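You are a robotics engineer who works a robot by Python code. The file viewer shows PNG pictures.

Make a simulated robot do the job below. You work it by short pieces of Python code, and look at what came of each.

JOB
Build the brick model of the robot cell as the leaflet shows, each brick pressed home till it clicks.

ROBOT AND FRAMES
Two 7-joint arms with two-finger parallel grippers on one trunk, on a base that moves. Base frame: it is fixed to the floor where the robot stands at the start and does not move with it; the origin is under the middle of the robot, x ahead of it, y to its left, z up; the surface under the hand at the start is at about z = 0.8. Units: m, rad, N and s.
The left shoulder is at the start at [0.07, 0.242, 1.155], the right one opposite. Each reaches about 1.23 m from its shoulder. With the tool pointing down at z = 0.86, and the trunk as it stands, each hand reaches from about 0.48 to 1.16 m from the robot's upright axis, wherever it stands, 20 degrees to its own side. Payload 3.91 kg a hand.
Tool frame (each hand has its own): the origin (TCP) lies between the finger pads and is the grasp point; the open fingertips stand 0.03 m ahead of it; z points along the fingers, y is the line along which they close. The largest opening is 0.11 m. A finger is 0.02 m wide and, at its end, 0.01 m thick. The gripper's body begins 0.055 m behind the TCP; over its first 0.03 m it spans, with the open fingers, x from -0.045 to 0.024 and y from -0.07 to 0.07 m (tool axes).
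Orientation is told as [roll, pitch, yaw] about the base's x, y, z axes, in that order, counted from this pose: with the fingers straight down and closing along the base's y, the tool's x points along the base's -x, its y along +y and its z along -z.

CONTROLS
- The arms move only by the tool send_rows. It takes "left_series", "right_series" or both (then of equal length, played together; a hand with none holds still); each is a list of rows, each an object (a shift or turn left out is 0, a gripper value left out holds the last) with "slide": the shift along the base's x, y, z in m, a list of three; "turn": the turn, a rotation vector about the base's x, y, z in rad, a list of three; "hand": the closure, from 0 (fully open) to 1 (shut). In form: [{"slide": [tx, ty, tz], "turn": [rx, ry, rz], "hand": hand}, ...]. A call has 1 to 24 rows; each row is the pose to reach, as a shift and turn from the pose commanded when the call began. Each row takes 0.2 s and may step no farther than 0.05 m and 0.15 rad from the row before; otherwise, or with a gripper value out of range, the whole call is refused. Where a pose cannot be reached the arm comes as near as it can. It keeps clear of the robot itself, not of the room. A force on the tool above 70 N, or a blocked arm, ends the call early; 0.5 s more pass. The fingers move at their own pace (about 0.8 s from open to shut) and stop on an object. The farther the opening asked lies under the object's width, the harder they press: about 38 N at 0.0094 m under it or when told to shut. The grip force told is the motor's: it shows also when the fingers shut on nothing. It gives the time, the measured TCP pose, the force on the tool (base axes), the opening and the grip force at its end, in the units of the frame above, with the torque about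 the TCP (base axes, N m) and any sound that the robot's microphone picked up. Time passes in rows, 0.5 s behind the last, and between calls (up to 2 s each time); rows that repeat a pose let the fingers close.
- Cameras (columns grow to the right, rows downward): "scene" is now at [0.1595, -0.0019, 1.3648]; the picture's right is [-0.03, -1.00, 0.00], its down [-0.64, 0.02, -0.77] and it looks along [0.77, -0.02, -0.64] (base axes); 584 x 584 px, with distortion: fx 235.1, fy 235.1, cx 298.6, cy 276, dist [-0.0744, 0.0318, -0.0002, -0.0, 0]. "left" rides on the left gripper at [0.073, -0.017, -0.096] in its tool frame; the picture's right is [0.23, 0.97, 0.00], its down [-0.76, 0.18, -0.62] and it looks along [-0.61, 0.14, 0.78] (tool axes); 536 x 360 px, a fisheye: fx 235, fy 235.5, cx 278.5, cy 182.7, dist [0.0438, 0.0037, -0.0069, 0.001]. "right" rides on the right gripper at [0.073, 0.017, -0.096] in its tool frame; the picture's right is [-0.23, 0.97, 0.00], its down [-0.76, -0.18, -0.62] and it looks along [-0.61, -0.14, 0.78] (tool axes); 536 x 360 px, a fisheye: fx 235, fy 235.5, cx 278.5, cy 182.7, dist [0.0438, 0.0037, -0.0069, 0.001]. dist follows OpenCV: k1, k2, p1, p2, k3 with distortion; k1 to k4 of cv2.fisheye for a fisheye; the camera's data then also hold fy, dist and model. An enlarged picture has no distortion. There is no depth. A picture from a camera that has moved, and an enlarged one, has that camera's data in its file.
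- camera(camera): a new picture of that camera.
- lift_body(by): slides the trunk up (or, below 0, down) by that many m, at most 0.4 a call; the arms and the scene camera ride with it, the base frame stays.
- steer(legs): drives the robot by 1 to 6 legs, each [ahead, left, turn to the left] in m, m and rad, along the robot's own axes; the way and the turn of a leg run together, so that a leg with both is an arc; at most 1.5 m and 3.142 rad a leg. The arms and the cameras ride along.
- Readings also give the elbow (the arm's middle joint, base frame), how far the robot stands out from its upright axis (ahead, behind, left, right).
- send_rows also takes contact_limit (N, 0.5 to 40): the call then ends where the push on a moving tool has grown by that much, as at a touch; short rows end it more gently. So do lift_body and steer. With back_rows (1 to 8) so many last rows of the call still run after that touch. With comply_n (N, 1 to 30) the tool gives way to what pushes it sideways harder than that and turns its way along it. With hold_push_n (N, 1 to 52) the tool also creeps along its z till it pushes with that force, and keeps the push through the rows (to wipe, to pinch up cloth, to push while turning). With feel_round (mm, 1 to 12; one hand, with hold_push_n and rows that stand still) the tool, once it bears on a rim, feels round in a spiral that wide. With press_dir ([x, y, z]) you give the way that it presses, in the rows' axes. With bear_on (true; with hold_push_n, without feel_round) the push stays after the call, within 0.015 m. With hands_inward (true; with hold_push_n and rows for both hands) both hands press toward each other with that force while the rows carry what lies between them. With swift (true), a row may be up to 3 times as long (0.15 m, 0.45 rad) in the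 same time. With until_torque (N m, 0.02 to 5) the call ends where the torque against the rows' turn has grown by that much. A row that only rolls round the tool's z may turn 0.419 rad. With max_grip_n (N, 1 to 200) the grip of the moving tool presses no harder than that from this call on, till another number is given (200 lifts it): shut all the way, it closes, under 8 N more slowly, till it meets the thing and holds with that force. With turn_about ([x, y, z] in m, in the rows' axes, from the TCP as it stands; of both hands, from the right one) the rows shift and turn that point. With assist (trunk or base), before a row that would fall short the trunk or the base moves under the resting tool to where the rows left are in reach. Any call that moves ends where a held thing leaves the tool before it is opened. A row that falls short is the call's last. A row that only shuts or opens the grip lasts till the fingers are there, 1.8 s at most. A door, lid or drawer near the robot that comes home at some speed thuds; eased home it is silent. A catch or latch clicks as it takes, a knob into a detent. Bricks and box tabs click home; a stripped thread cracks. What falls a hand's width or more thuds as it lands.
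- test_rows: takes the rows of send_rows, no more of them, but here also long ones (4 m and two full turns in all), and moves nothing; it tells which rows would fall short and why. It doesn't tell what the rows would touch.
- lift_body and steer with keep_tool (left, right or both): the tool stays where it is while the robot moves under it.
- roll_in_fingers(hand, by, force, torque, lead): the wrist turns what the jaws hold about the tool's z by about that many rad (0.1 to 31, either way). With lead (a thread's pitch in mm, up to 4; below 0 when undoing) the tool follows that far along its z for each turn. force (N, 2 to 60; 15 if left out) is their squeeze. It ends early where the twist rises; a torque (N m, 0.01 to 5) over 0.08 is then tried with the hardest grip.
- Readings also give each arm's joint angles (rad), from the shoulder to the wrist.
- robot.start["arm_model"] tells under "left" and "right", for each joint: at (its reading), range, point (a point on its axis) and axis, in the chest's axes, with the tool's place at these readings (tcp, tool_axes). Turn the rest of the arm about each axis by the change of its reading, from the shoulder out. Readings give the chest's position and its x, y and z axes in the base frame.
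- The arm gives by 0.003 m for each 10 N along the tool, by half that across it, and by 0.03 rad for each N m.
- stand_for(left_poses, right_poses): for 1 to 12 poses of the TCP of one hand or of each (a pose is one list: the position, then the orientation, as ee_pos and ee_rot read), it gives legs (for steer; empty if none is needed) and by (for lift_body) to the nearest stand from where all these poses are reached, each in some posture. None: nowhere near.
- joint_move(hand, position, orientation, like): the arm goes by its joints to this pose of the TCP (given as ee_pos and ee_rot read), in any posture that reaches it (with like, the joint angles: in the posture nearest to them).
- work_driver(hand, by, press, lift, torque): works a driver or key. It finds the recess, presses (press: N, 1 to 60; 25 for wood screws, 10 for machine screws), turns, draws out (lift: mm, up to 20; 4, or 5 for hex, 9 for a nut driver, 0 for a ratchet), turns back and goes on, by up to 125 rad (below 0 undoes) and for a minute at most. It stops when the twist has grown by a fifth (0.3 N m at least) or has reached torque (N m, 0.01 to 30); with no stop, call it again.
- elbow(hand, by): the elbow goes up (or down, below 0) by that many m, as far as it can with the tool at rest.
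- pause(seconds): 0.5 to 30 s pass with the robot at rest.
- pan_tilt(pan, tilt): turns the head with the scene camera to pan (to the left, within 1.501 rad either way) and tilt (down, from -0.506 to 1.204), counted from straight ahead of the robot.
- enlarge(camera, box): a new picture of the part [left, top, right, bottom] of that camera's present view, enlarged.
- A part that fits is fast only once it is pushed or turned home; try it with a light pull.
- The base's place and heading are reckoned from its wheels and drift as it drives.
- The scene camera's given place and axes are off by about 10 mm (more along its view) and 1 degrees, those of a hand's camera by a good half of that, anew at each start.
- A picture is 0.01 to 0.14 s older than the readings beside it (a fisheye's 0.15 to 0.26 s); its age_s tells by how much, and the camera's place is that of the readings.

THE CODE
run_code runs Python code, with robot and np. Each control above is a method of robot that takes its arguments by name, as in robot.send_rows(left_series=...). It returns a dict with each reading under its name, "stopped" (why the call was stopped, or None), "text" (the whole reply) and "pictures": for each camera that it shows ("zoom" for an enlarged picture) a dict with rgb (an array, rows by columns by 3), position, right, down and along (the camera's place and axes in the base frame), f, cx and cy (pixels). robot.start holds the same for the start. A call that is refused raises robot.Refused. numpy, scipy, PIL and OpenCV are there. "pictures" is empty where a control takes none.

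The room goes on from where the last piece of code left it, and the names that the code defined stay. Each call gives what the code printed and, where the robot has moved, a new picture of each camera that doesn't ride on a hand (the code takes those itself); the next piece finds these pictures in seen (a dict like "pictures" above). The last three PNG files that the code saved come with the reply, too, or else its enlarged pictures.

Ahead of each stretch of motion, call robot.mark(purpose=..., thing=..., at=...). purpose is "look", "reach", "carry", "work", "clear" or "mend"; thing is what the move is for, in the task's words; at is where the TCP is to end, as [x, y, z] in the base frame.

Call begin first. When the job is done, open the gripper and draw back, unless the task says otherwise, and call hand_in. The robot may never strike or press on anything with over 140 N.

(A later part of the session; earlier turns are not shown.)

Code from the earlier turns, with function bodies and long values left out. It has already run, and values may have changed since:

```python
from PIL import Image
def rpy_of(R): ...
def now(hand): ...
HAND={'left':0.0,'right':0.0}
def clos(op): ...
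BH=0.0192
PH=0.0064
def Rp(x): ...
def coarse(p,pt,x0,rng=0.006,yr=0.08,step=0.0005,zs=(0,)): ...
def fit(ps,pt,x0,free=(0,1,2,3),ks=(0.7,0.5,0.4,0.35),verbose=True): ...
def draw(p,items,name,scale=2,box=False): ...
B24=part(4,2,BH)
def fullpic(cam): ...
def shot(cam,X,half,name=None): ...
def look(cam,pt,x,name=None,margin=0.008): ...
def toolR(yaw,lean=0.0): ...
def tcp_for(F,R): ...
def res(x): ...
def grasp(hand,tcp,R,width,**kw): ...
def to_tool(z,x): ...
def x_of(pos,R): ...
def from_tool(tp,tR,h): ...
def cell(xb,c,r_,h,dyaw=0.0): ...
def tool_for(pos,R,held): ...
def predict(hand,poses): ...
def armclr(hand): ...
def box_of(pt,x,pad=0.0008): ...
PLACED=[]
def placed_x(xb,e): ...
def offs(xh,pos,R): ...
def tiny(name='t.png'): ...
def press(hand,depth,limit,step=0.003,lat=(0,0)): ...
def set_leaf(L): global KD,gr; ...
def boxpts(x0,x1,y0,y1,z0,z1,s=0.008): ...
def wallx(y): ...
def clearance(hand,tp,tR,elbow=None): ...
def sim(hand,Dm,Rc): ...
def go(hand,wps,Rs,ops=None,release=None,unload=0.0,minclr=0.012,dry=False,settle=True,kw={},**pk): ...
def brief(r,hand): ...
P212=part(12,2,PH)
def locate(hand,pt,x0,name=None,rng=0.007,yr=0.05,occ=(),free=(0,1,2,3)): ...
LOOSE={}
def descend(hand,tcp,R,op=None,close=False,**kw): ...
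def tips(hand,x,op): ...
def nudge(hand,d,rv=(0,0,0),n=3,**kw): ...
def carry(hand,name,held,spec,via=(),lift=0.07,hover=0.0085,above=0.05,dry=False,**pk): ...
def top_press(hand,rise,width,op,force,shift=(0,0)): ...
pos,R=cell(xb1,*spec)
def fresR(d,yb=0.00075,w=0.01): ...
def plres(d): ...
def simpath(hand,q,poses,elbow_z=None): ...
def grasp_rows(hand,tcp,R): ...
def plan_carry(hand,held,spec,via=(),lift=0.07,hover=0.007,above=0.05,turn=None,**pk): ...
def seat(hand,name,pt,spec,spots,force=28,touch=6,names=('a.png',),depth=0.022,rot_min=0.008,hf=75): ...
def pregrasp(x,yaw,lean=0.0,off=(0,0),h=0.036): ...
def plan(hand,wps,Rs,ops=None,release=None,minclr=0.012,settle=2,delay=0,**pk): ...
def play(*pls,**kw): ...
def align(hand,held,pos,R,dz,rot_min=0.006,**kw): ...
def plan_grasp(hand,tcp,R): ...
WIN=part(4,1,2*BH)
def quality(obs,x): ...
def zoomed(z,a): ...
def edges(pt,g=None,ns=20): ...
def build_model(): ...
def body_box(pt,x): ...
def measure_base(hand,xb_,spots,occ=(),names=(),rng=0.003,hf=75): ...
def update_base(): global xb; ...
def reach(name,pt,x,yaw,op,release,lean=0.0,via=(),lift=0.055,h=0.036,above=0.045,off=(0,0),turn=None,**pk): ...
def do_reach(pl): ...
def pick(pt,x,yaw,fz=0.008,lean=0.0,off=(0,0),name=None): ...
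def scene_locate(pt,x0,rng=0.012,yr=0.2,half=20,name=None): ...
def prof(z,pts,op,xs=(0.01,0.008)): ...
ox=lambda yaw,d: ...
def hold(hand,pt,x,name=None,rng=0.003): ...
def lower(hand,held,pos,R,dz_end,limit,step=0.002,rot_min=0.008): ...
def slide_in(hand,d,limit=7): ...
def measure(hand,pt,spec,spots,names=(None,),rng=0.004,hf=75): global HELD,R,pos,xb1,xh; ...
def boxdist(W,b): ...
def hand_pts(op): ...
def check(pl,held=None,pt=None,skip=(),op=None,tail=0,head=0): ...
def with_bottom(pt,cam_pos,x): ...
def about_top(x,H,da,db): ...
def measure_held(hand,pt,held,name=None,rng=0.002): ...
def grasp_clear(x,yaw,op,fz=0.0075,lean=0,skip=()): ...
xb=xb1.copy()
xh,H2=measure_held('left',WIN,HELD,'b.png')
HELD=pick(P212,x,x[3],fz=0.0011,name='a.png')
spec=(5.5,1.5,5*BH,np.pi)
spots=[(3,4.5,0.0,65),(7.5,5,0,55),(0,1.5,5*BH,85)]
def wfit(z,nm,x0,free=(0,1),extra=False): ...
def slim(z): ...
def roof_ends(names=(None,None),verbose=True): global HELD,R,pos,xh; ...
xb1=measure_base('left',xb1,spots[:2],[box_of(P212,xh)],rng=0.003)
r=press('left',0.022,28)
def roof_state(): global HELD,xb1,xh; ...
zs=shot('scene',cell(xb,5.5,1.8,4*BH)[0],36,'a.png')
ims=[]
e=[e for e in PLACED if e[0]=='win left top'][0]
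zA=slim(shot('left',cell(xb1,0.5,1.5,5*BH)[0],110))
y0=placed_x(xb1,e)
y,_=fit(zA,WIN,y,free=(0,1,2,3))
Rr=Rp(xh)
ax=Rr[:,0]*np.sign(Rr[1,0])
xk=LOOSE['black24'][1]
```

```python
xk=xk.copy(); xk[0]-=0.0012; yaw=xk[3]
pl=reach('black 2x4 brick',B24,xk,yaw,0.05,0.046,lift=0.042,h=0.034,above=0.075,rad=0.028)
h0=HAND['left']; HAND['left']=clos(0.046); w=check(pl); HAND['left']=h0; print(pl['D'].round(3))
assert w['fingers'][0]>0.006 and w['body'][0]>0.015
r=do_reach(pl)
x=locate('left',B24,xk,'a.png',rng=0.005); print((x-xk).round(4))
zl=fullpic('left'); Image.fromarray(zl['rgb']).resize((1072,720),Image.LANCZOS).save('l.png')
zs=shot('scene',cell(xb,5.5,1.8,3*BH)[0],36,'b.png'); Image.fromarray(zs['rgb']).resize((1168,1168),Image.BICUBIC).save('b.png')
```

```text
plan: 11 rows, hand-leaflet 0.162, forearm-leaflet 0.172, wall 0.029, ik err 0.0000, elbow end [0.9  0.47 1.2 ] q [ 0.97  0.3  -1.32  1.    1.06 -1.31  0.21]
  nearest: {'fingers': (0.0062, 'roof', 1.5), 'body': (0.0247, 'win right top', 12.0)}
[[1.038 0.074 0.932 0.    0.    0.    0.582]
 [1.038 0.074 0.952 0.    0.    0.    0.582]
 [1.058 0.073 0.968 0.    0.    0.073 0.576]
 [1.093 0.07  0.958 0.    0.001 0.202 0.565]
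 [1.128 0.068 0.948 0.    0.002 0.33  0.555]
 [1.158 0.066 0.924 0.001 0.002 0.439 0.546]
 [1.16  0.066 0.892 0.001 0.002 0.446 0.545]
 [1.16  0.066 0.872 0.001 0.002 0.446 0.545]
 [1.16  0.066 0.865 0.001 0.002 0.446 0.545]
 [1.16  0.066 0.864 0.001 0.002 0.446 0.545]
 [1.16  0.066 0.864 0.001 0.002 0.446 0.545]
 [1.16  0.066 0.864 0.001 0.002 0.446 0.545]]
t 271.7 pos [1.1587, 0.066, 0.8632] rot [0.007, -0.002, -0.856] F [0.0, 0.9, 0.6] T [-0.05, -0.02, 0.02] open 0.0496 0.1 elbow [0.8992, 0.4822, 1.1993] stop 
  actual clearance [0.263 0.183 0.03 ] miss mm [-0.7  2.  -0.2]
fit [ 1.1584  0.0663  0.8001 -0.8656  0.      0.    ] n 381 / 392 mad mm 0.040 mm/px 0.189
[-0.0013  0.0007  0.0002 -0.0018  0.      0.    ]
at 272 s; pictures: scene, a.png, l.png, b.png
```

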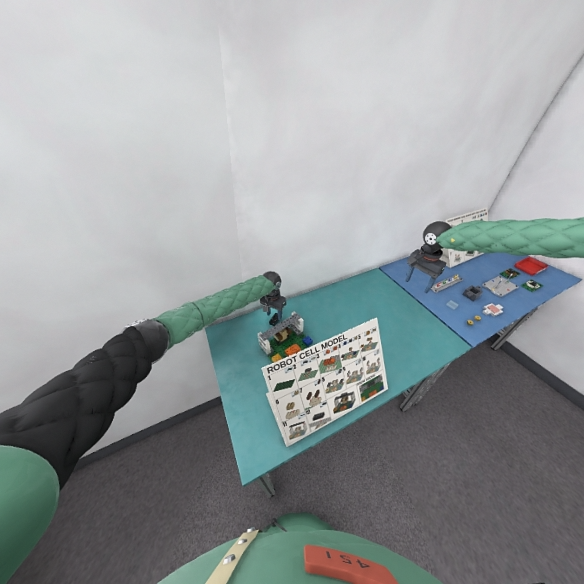

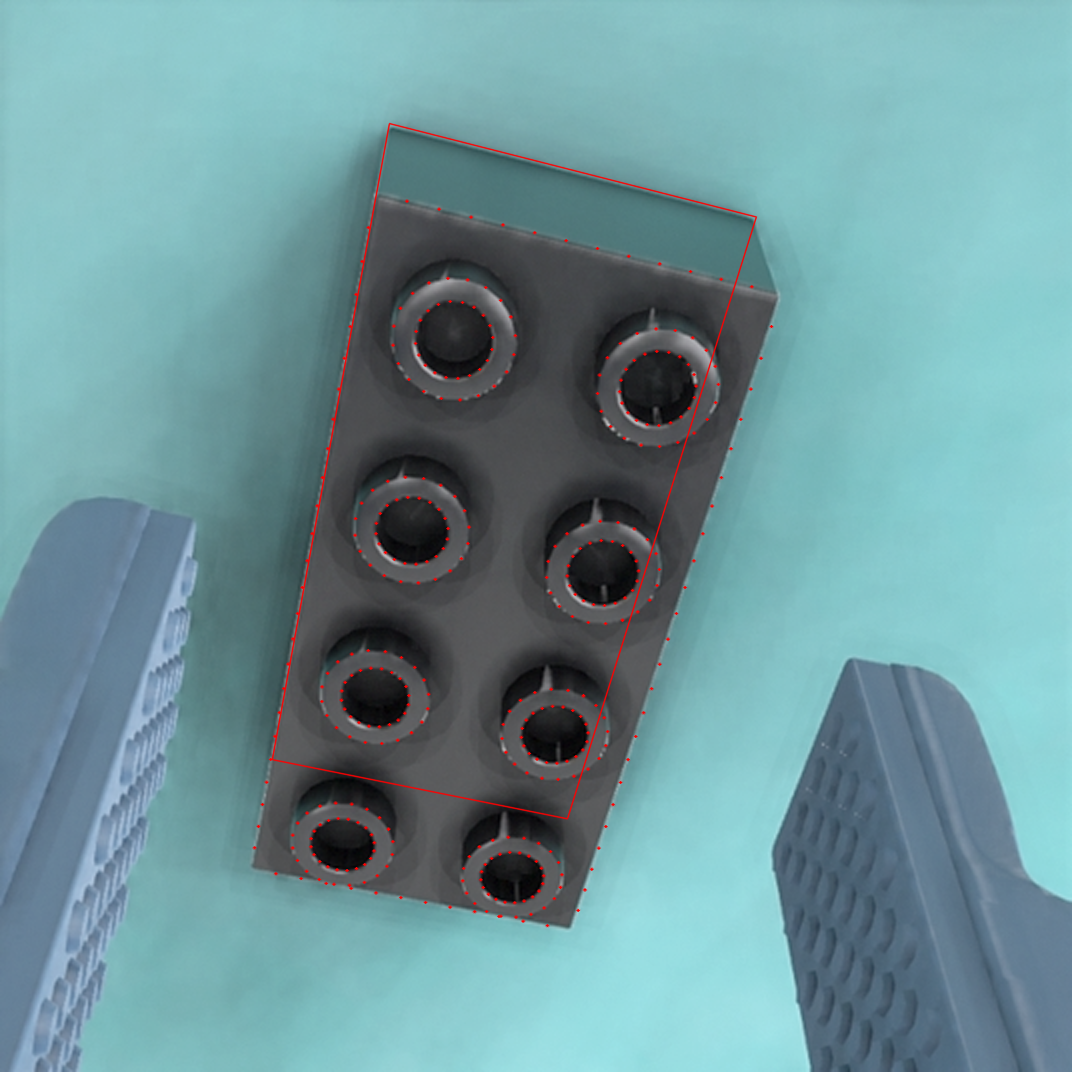

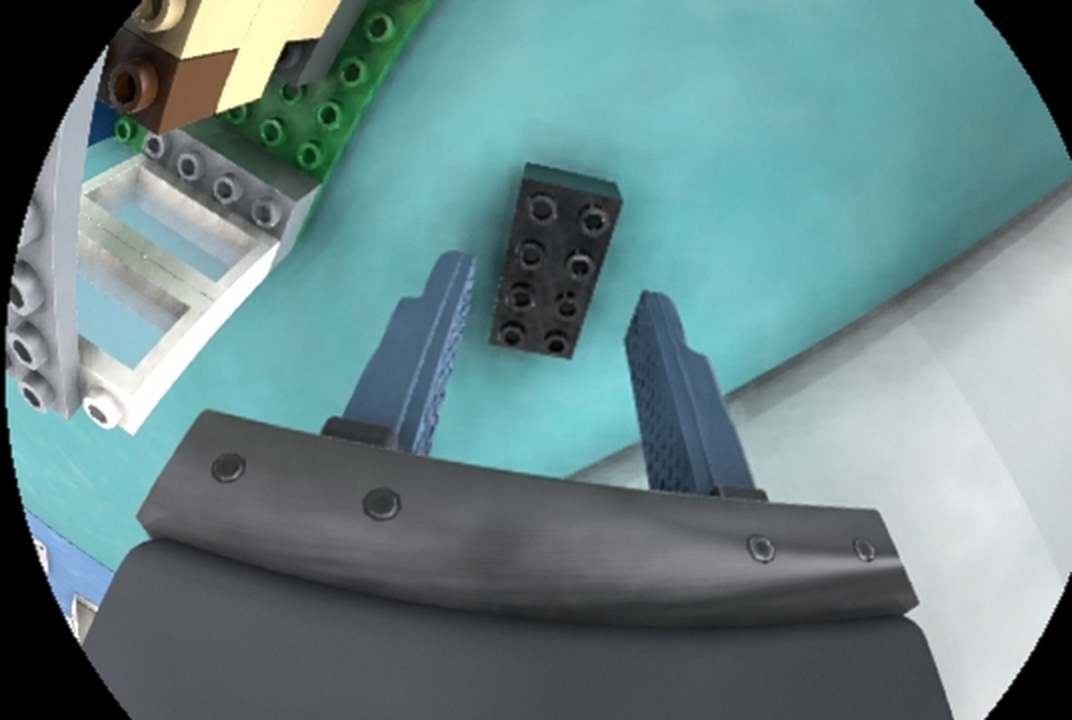

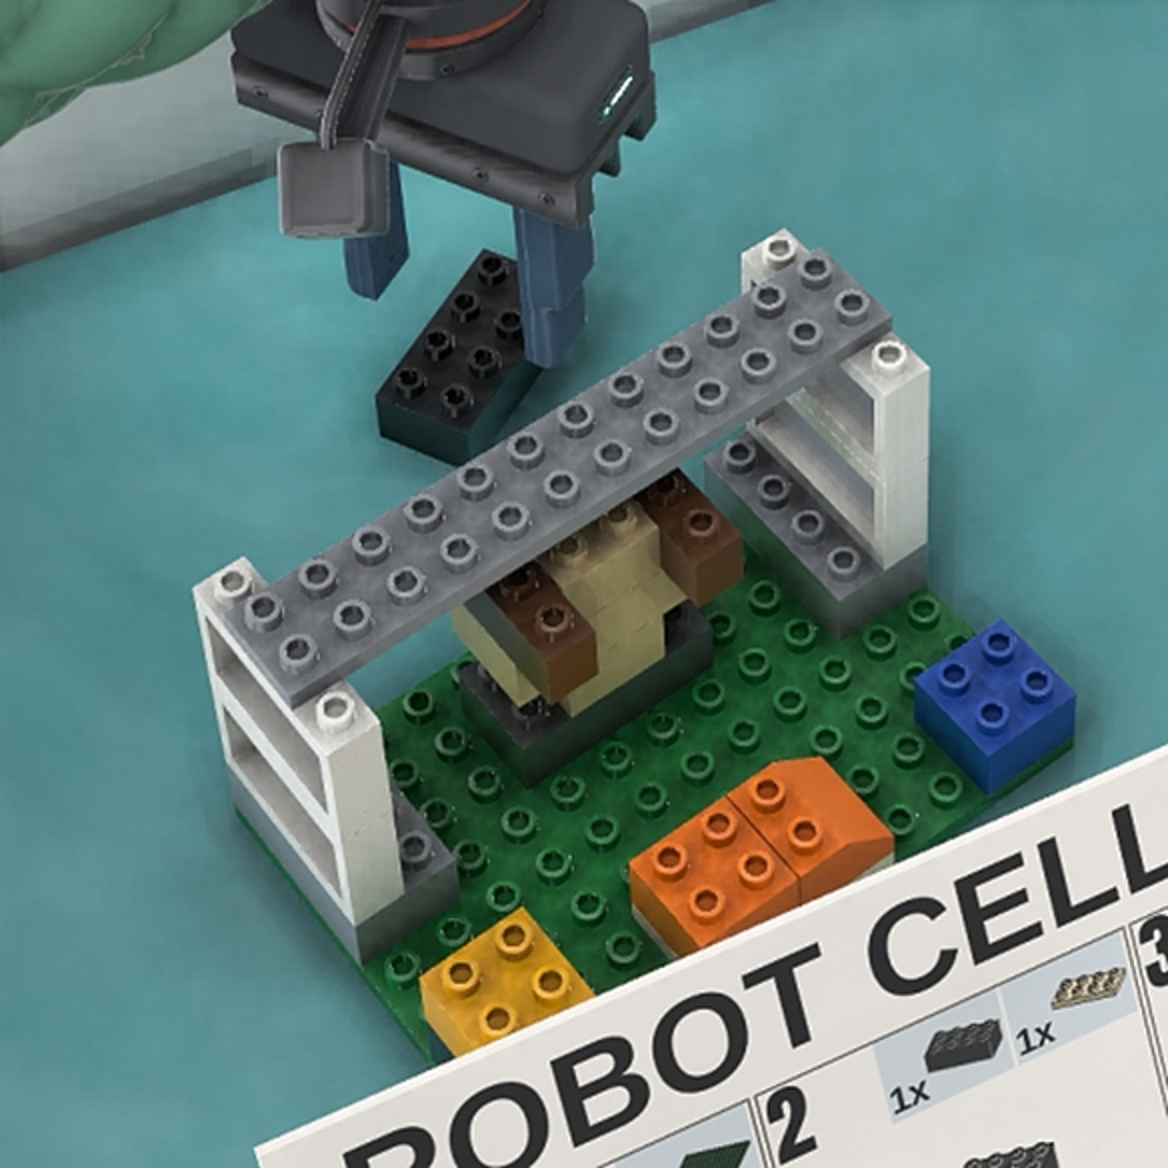

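```python
z=shot('left',cell(xb,11,0.8,5*BH)[0],40,'c.png')
LOOSE.pop('black24'); HELD=pick(B24,x,x[3],fz=0.006,name='a.png')
spec=(5.5,1.5,5*BH+PH,np.pi); print(rpy_of(tool_for(*cell(xb,*spec),HELD)[1]))
pl=plan_carry('left',HELD,spec,lift=[0,0,0.137],above=0.024,hover=0.008,rad=0.05); w=check(pl,HELD,B24,op=0.032); print(pl['D'].round(3))
```

```text
t 273.9 pos [1.1602, 0.0639, 0.8367] rot [-0.001, 0.002, -0.864] F [0.7, 0.8, -0.2] T [0.02, -0.01, 0.0] open 0.0306 38.0 elbow [0.8922, 0.4724, 1.1912] stop 
fit [ 1.1584  0.0652  0.7996 -0.8673  0.      0.    ] n 349 / 366 mad mm 0.037 mm/px 0.182
  in hand mm [ 0.8   0.01 36.35] up in tool [ 0.0021 -0.0026 -1.    ] x in tool [-1.     -0.0007 -0.0021]
[-0.00263735  0.00211184 -1.30417769]
  plan: 12 rows, hand-leaflet 0.164, forearm-leaflet 0.172, wall 0.029, ik err 0.0000, elbow end [0.92 0.55 1.22] q [ 0.99  0.46 -1.37  1.49  1.06 -1.45  0.08]
  nearest: {'fingers': (0.0095, 'roof', 10.0), 'body': (0.0199, 'roof', 0.0), 'held': (0.015, 'roof', 7.75)}
[[ 1.159  0.065  0.854  0.     0.     0.     1.   ]
 [ 1.159  0.065  0.887  0.     0.     0.     1.   ]
 [ 1.159  0.065  0.928 -0.    -0.    -0.001  1.   ]
 [ 1.142  0.066  0.965 -0.    -0.    -0.061  1.   ]
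 [ 1.108  0.069  0.974 -0.    -0.    -0.185  1.   ]
 [ 1.074  0.072  0.975 -0.    -0.    -0.308  1.   ]
 [ 1.049  0.074  0.972 -0.    -0.    -0.401  1.   ]
 [ 1.039  0.075  0.961 -0.    -0.    -0.438  1.   ]
 [ 1.039  0.075  0.953 -0.    -0.    -0.438  1.   ]
 [ 1.039  0.075  0.952 -0.    -0.    -0.438  1.   ]
 [ 1.039  0.075  0.952 -0.    -0.    -0.438  1.   ]
 [ 1.039  0.075  0.952 -0.    -0.    -0.438  1.   ]]
at 274 s; pictures: scene, c.png, a.png
```

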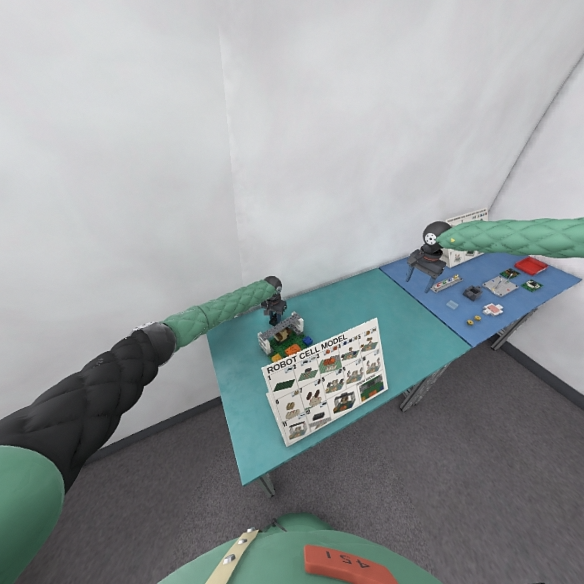

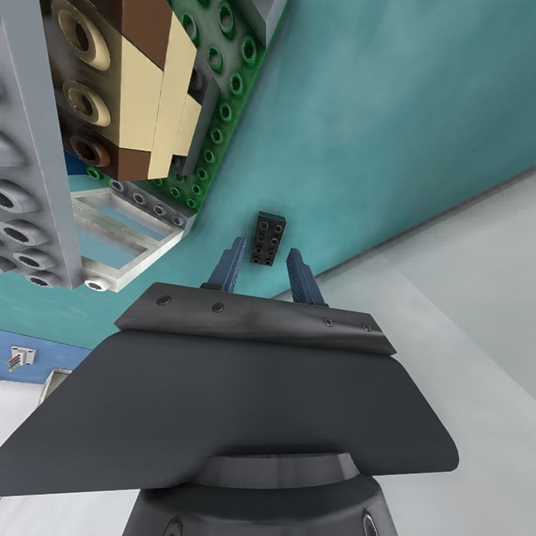

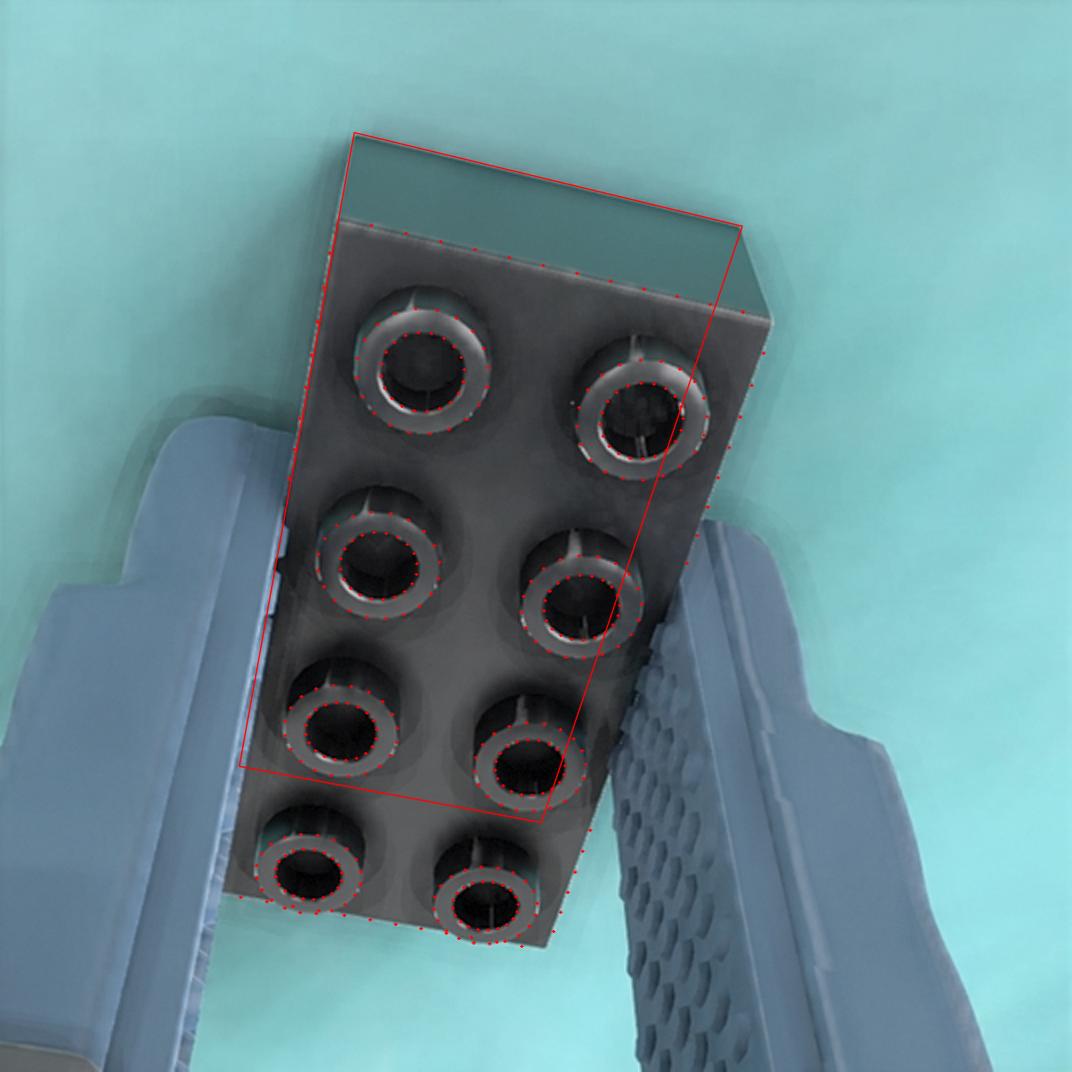

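```python
robot.mark(purpose='carry',thing='black 2x4 brick',at=pl['at']); r=play(pl)
def on_roof(names=(None,None)):
    global xh,HELD,pos,R,xroof
    xh,H2=measure_held('left',B24,HELD,names[0]); print('  slip mm',((H2[0]-HELD[0])*1000).round(2)); HELD=H2
    x0=xroof.copy(); ax=Rp(x0)[:,0]*np.sign(Rp(x0)[1,0])
    zs_=[slim(shot('left',x0[:3]+ax*0.075+[0,0,0.008],90)),slim(shot('left',x0[:3]+ax*0.045+[0,0,0.008],60)),slim(shot('left',x0[:3]-ax*0.07+[0,0,0.008],40))]
    for z in zs_: z['occ']+=[box_of(B24,xh)]
    best=None
    for dz in (0,-0.0015,0.0015):
        x=coarse(zs_[1],P212,x0+np.array([0,0,dz,0,0,0]),rng=0.003,yr=0.01,step=0.0006); x,obs=fit(zs_,P212,x,free=range(6),ks=(0.8,0.6,0.4,0.35),verbose=False); q=quality(obs,x)
        if best is None or q>best[0]: best=(q,x)
    xroof=best[1]; print('  roof',xroof.round(4),'quality %.2f'%best[0])
    if names[1]: draw(zs_[0],[(P212,xroof)],names[1])
    R=Rp(xroof); pos=xroof[:3]+R@[0,0,PH]; offs(xh,pos,R)
xroof=placed_x(xb,PLACED[-1]); on_roof(('a.png','b.png'))
zl=fullpic('left'); Image.fromarray(zl['rgb']).resize((1072,720),Image.LANCZOS).save('l.png')
```

```text
t 276.4 pos [1.0386, 0.0728, 0.9527] rot [-0.005, 0.004, -1.306] F [-0.6, -0.4, 0.7] T [-0.01, -0.04, 0.01] open 0.0306 38.0 elbow [0.9137, 0.5614, 1.2236] stop 
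  actual clearance [0.165 0.173 0.153] miss mm [ 0.7 -1.5  0.3]
fit [ 1.0392  0.0739  0.9163 -1.3065  0.0001  0.0058] n 358 / 381 mad mm 0.036 mm/px 0.182
  slip mm [-0.08 -0.13  0.14]
  roof [ 1.0386  0.0746  0.902  -1.3064 -0.0002  0.0006] quality 0.78
offset mm [-0.55  0.71 -7.84] rot [-0.0003 -0.0052  0.0001]
at 276 s; pictures: scene, a.png, b.png, l.png
```

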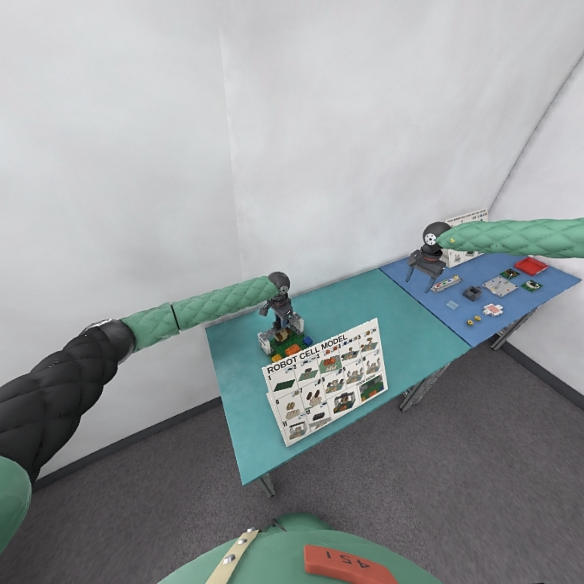

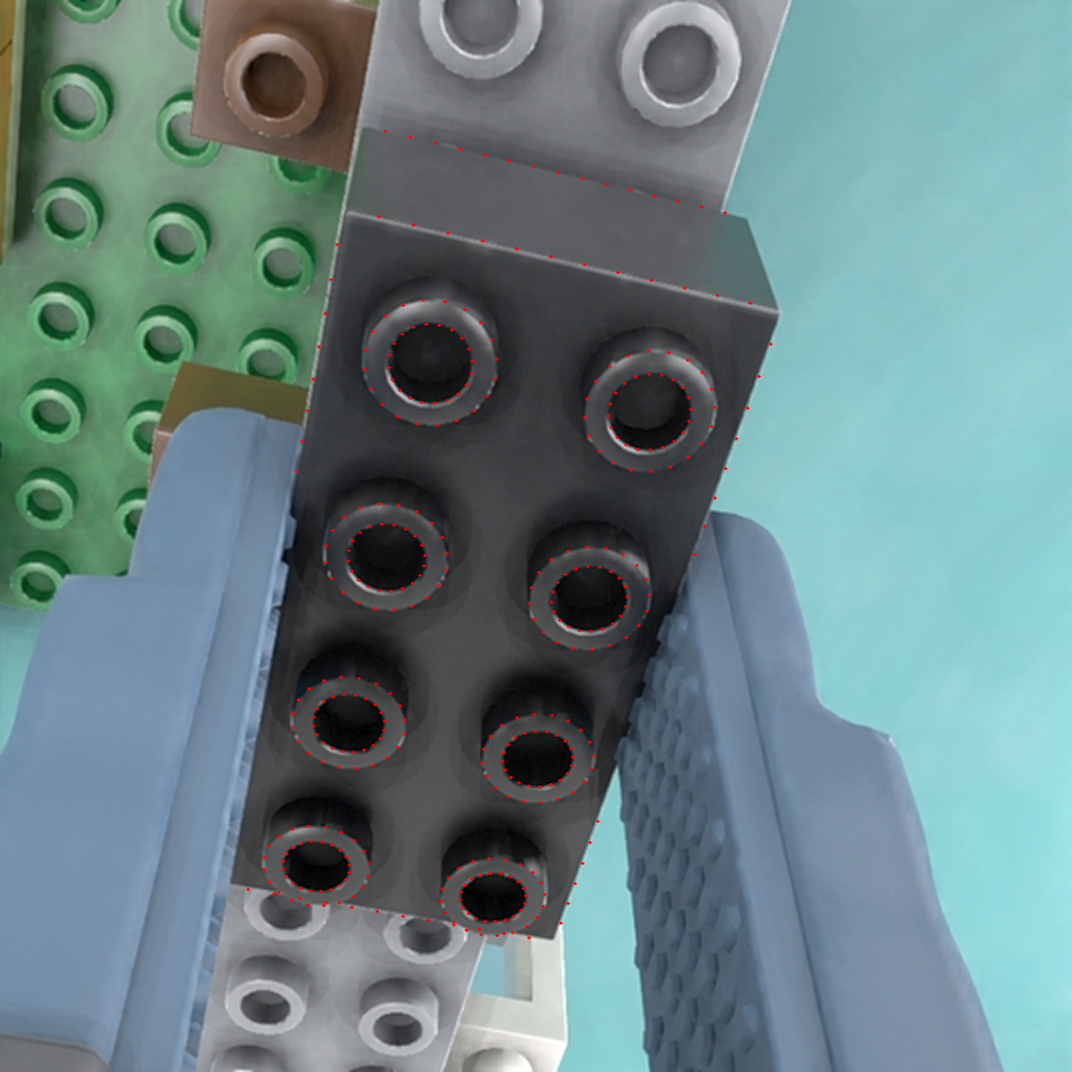

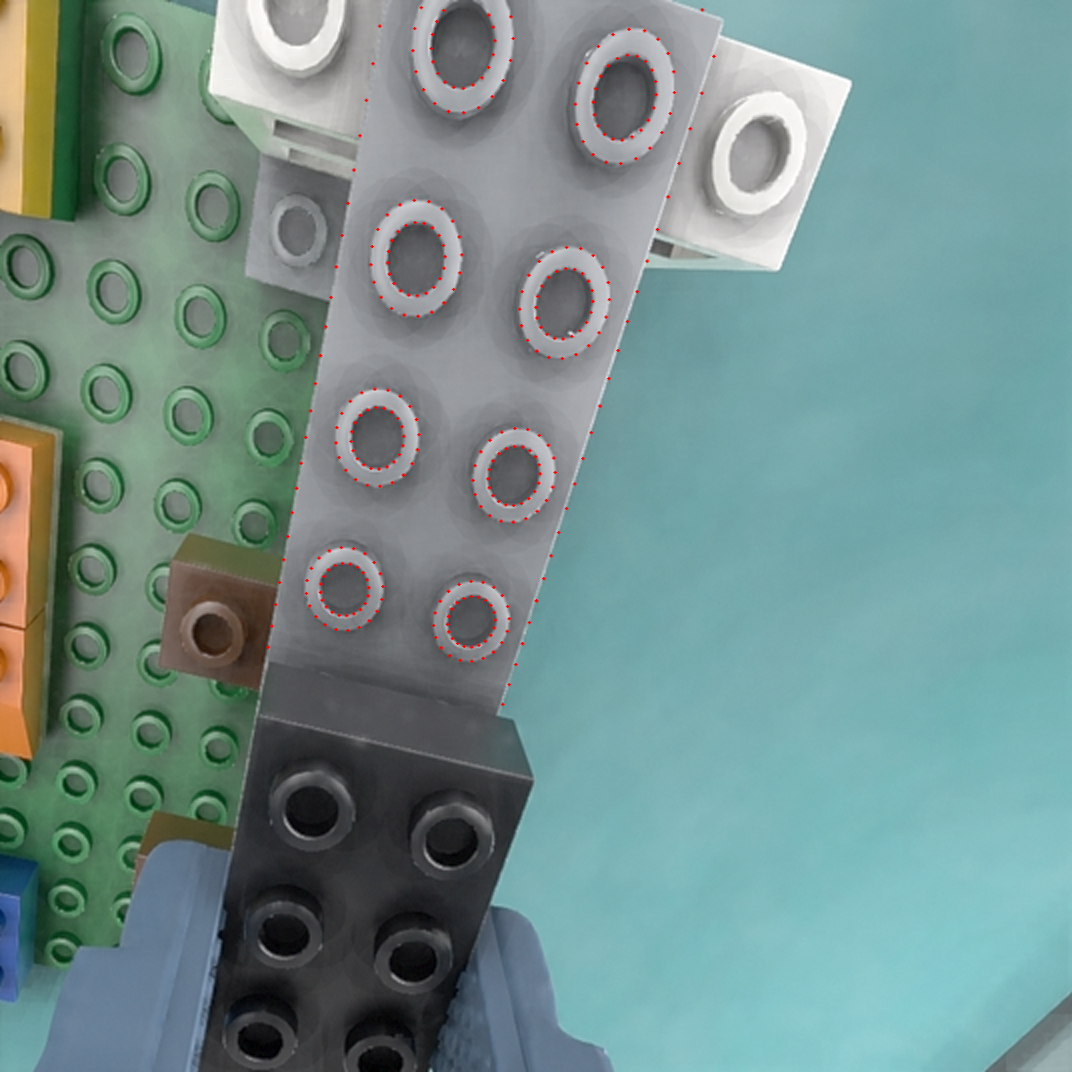

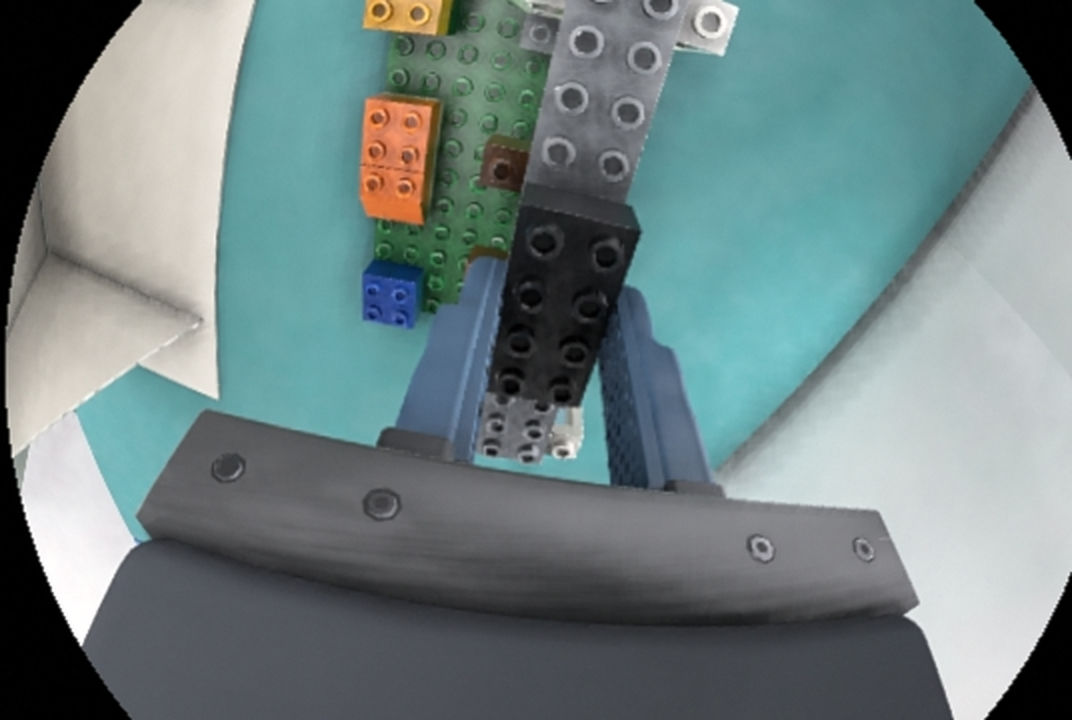

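```python
robot.mark(purpose='work',thing='press the black 2x4 brick home',at=tool_for(pos,R,HELD)[0].round(4).tolist())
r=lower('left',HELD,pos,R,-0.004,6); on_roof(); d=(pos-xh[:3])*1000
if not (np.hypot(d[0],d[1])<0.55 and d[2]>-3.75) and np.hypot(d[0],d[1])<2.5:
    print('on top of the studs: slide in'); r=slide_in('left',(d[:2]/1000).tolist(),6); on_roof(); d=(pos-xh[:3])*1000
if np.hypot(d[0],d[1])<0.55 and d[2]>-3.75:
    r=press('left',0.022,30); on_roof(('a.png','b.png'))
    zs=shot('scene',cell(xb,5.5,1.8,4*BH)[0],36,'c.png'); Image.fromarray(zs['rgb']).resize((1168,1168),Image.BICUBIC).save('c.png')
else: print('NOT CAUGHT')
```

```text
t 277.9 pos [1.0389, 0.0736, 0.947] rot [-0.005, 0.004, -1.306] F [-0.1, 0.2, -0.4] T [-0.03, -0.01, 0.0] open 0.0306 37.7 elbow [0.9128, 0.5607, 1.222] stop stopped in row 5 (left hand): the force on the tool changed by as much as w
fit [ 1.0382  0.0744  0.9114 -1.3053  0.0002  0.0071] n 353 / 381 mad mm 0.035 mm/px 0.182
  slip mm [ 0.05  0.   -0.06]
  roof [ 1.0382  0.0746  0.9019 -1.3039 -0.0019  0.0032] quality 0.80
offset mm [ 0.03  0.23 -3.04] rot [-0.0021 -0.0039  0.0014]
t 279.9 pos [1.0405, 0.0728, 0.9446] rot [-0.004, 0.003, -1.304] F [1.8, -0.3, 2.9] T [-0.05, -0.02, 0.04] open 0.0306 38.3 elbow [0.9137, 0.5578, 1.2176] stop stopped in row 8 (left hand): the force on the tool changed by as much as w
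  >> ['heard: click']
fit [ 1.0403  0.0745  0.9081 -1.3052 -0.0053  0.0045] n 368 / 381 mad mm 0.037 mm/px 0.182
  slip mm [-0.04 -0.01 -0.01]
  roof [ 1.0404  0.0748  0.902  -1.304  -0.0025  0.0011] quality 0.79
offset mm [0.02 0.25 0.31] rot [ 0.0028 -0.0034  0.0013]
at 280 s; pictures: scene, a.png, b.png, c.png
```

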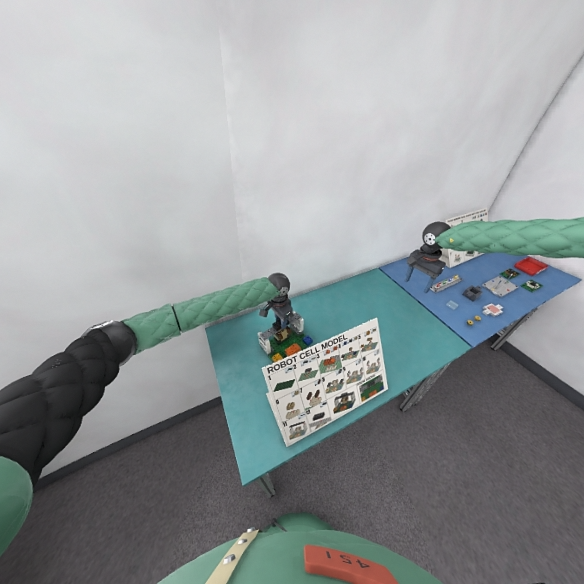

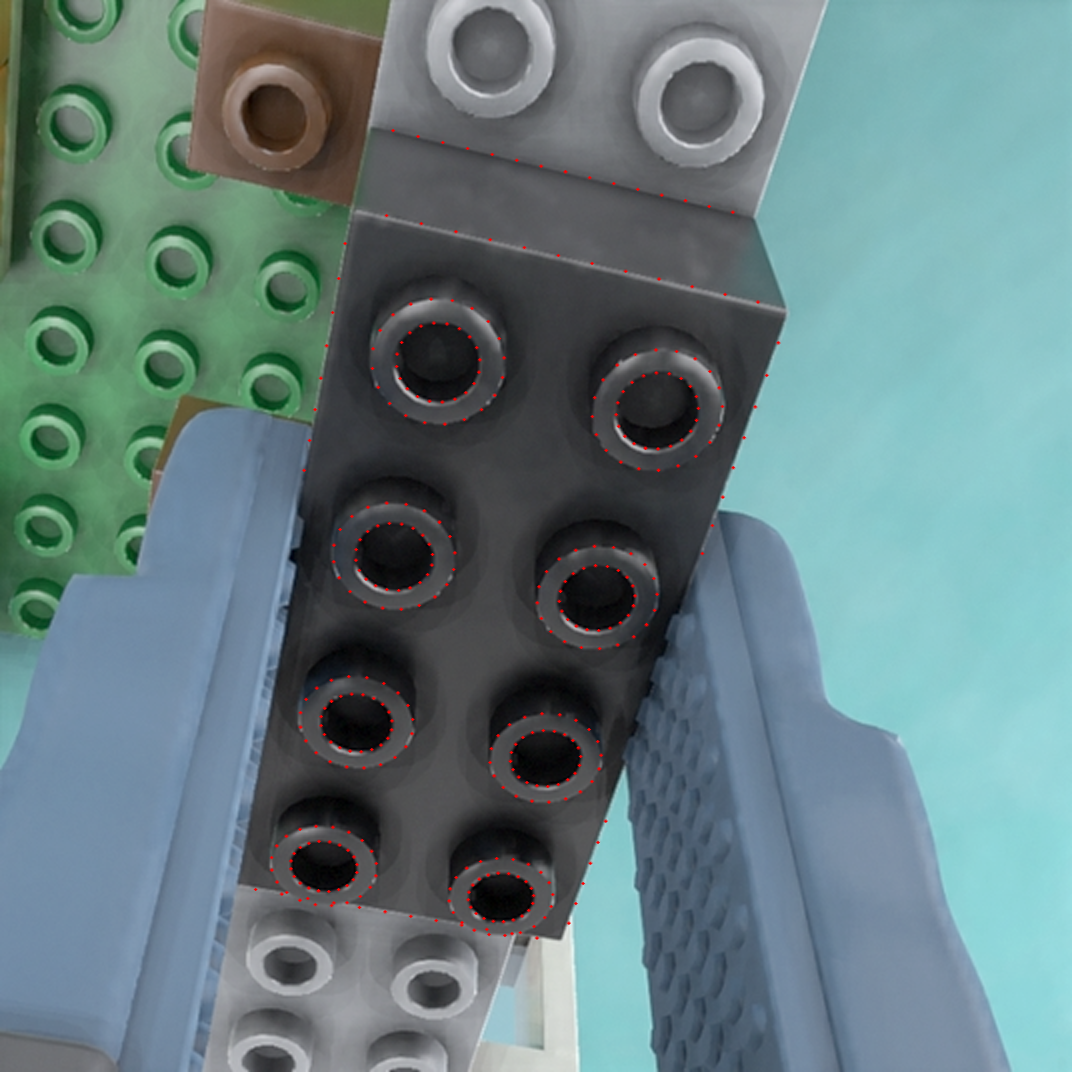

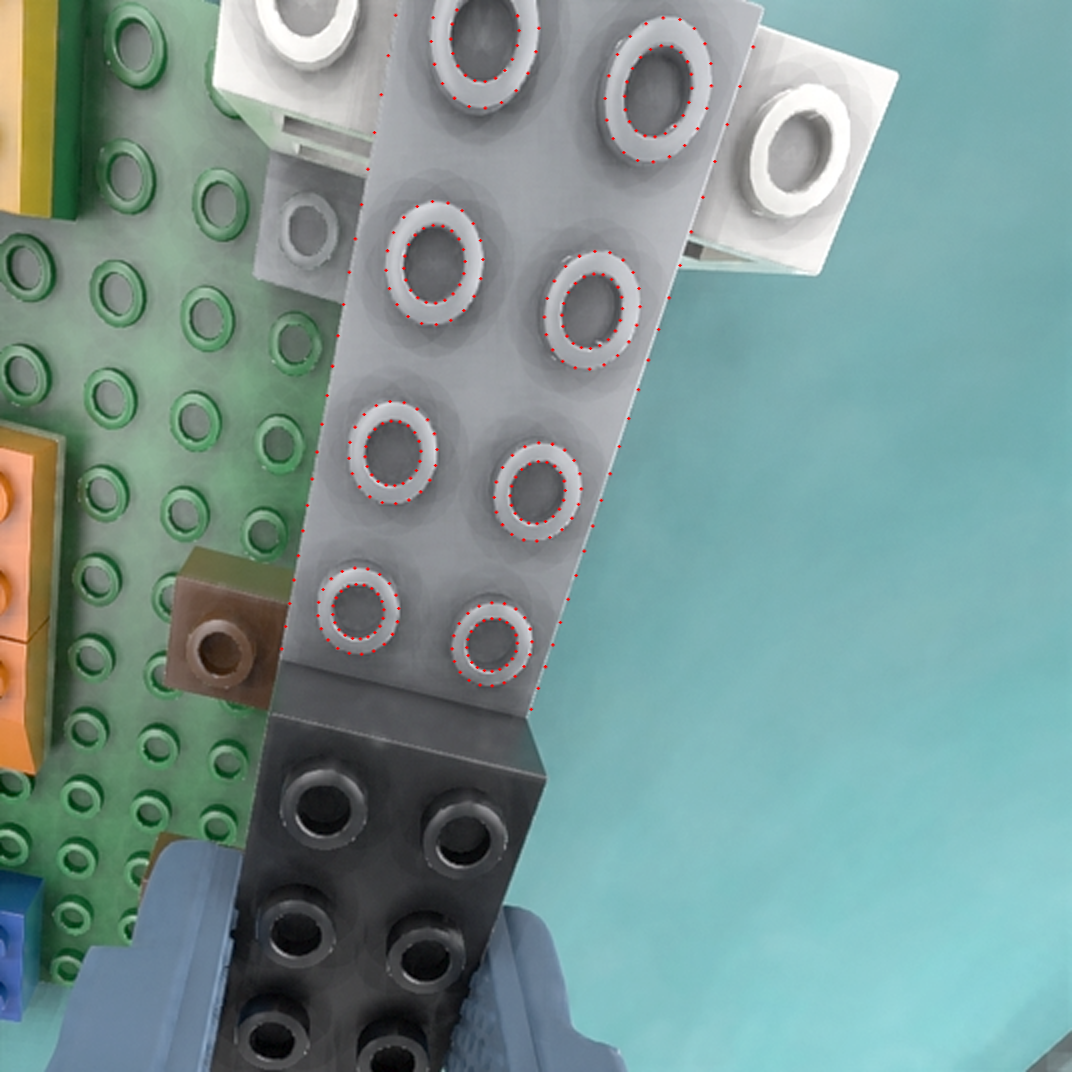

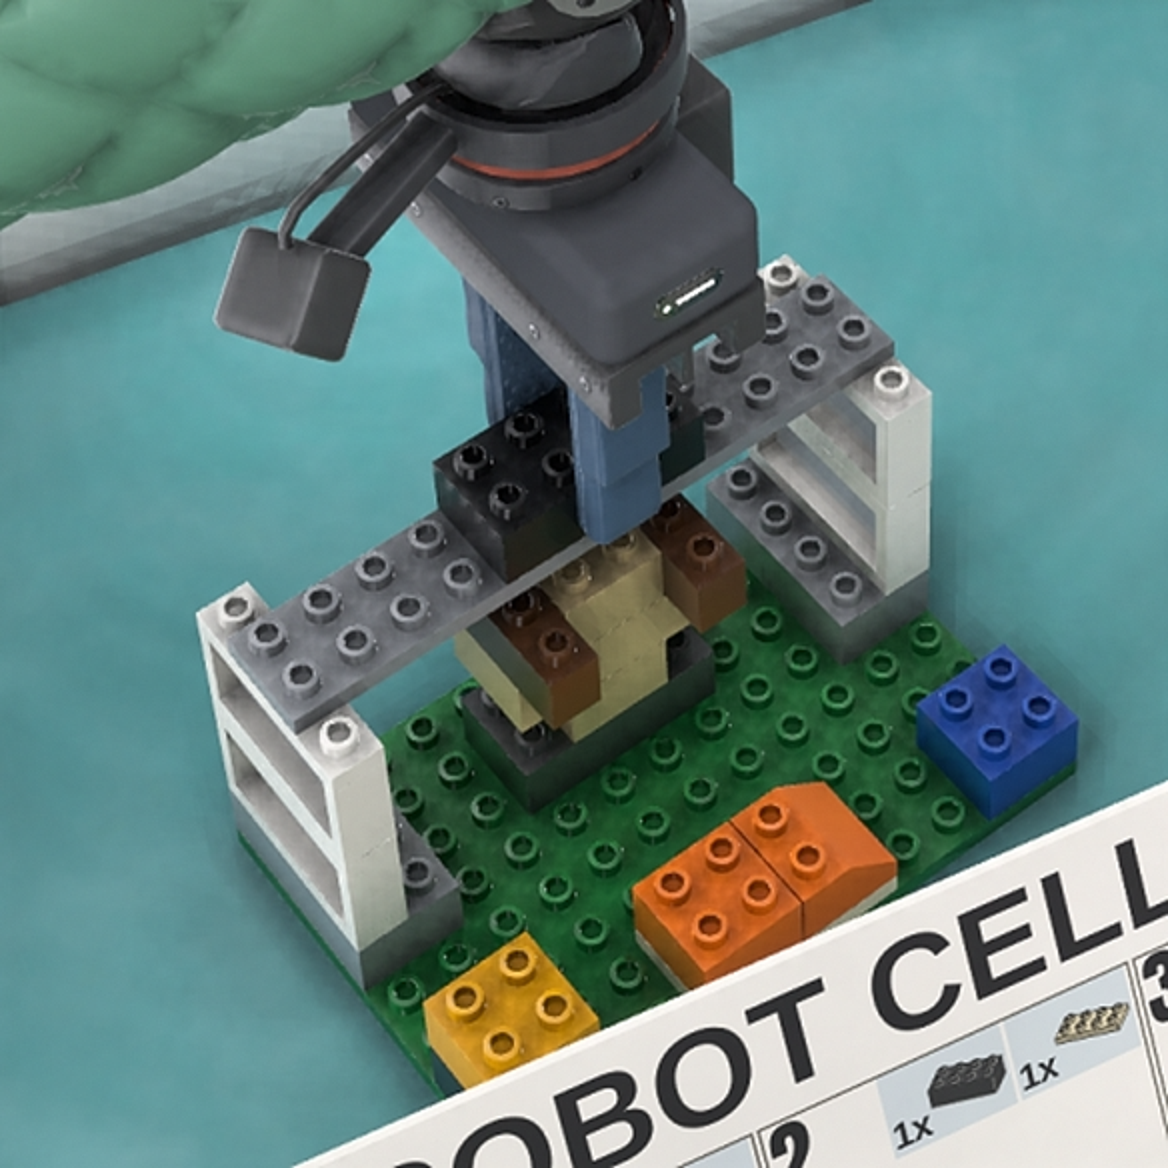

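```python
PLACED.append(('black 2x4',B24,*spec))
p0,Rc=now('left'); end=np.array([0.985,0.19,1.09])
pl=plan('left',[p0+[0,0,0.085],end],[np.zeros(3),np.zeros(3)],ops=[0.062,0.09],release=0.052,settle=2,rad=0.035)
h0=HAND['left']; HAND['left']=clos(0.052); w=check(pl); HAND['left']=h0
assert w['fingers'][0]>0.008
robot.mark(purpose='clear',thing='brick model of the robot cell',at=end.tolist()); r=play(pl)
zs=shot('scene',cell(xb,5.5,2.5,3*BH)[0],38,'a.png'); Image.fromarray(zs['rgb']).resize((1168,1168),Image.BICUBIC).save('a.png')
zl=shot('left',cell(xb,5.5,3,2*BH)[0],95,'b.png'); Image.fromarray(zl['rgb']).resize((1072,1072),Image.BICUBIC).save('b.png')
z=robot.enlarge(camera='scene',box=[325,372,390,437])['pictures']['zoom']; Image.fromarray(z['rgb']).resize((1000,1000),Image.BICUBIC).save('c.png')
```

```text
plan: 10 rows, hand-leaflet 0.136, forearm-leaflet 0.177, wall 0.152, ik err 0.0000, elbow end [0.92 0.69 1.28] q [ 1.03  0.72 -1.29  1.91  1.17 -1.61  0.2 ]
  nearest: {'fingers': (0.0083, 'black 2x4', 1.0), 'body': (0.0679, 'black 2x4', 0.0)}
t 282.9 pos [0.9825, 0.1907, 1.0886] rot [-0.002, 0.002, -1.304] F [0.2, -0.4, 0.8] T [0.04, 0.0, -0.02] open 0.0906 0.0 elbow [0.9126, 0.6936, 1.2761] stop 
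  actual clearance [0.135 0.229 0.204] miss mm [-1.7  2.8  0.4]
at 283 s; pictures: scene, a.png, b.png, c.png
```

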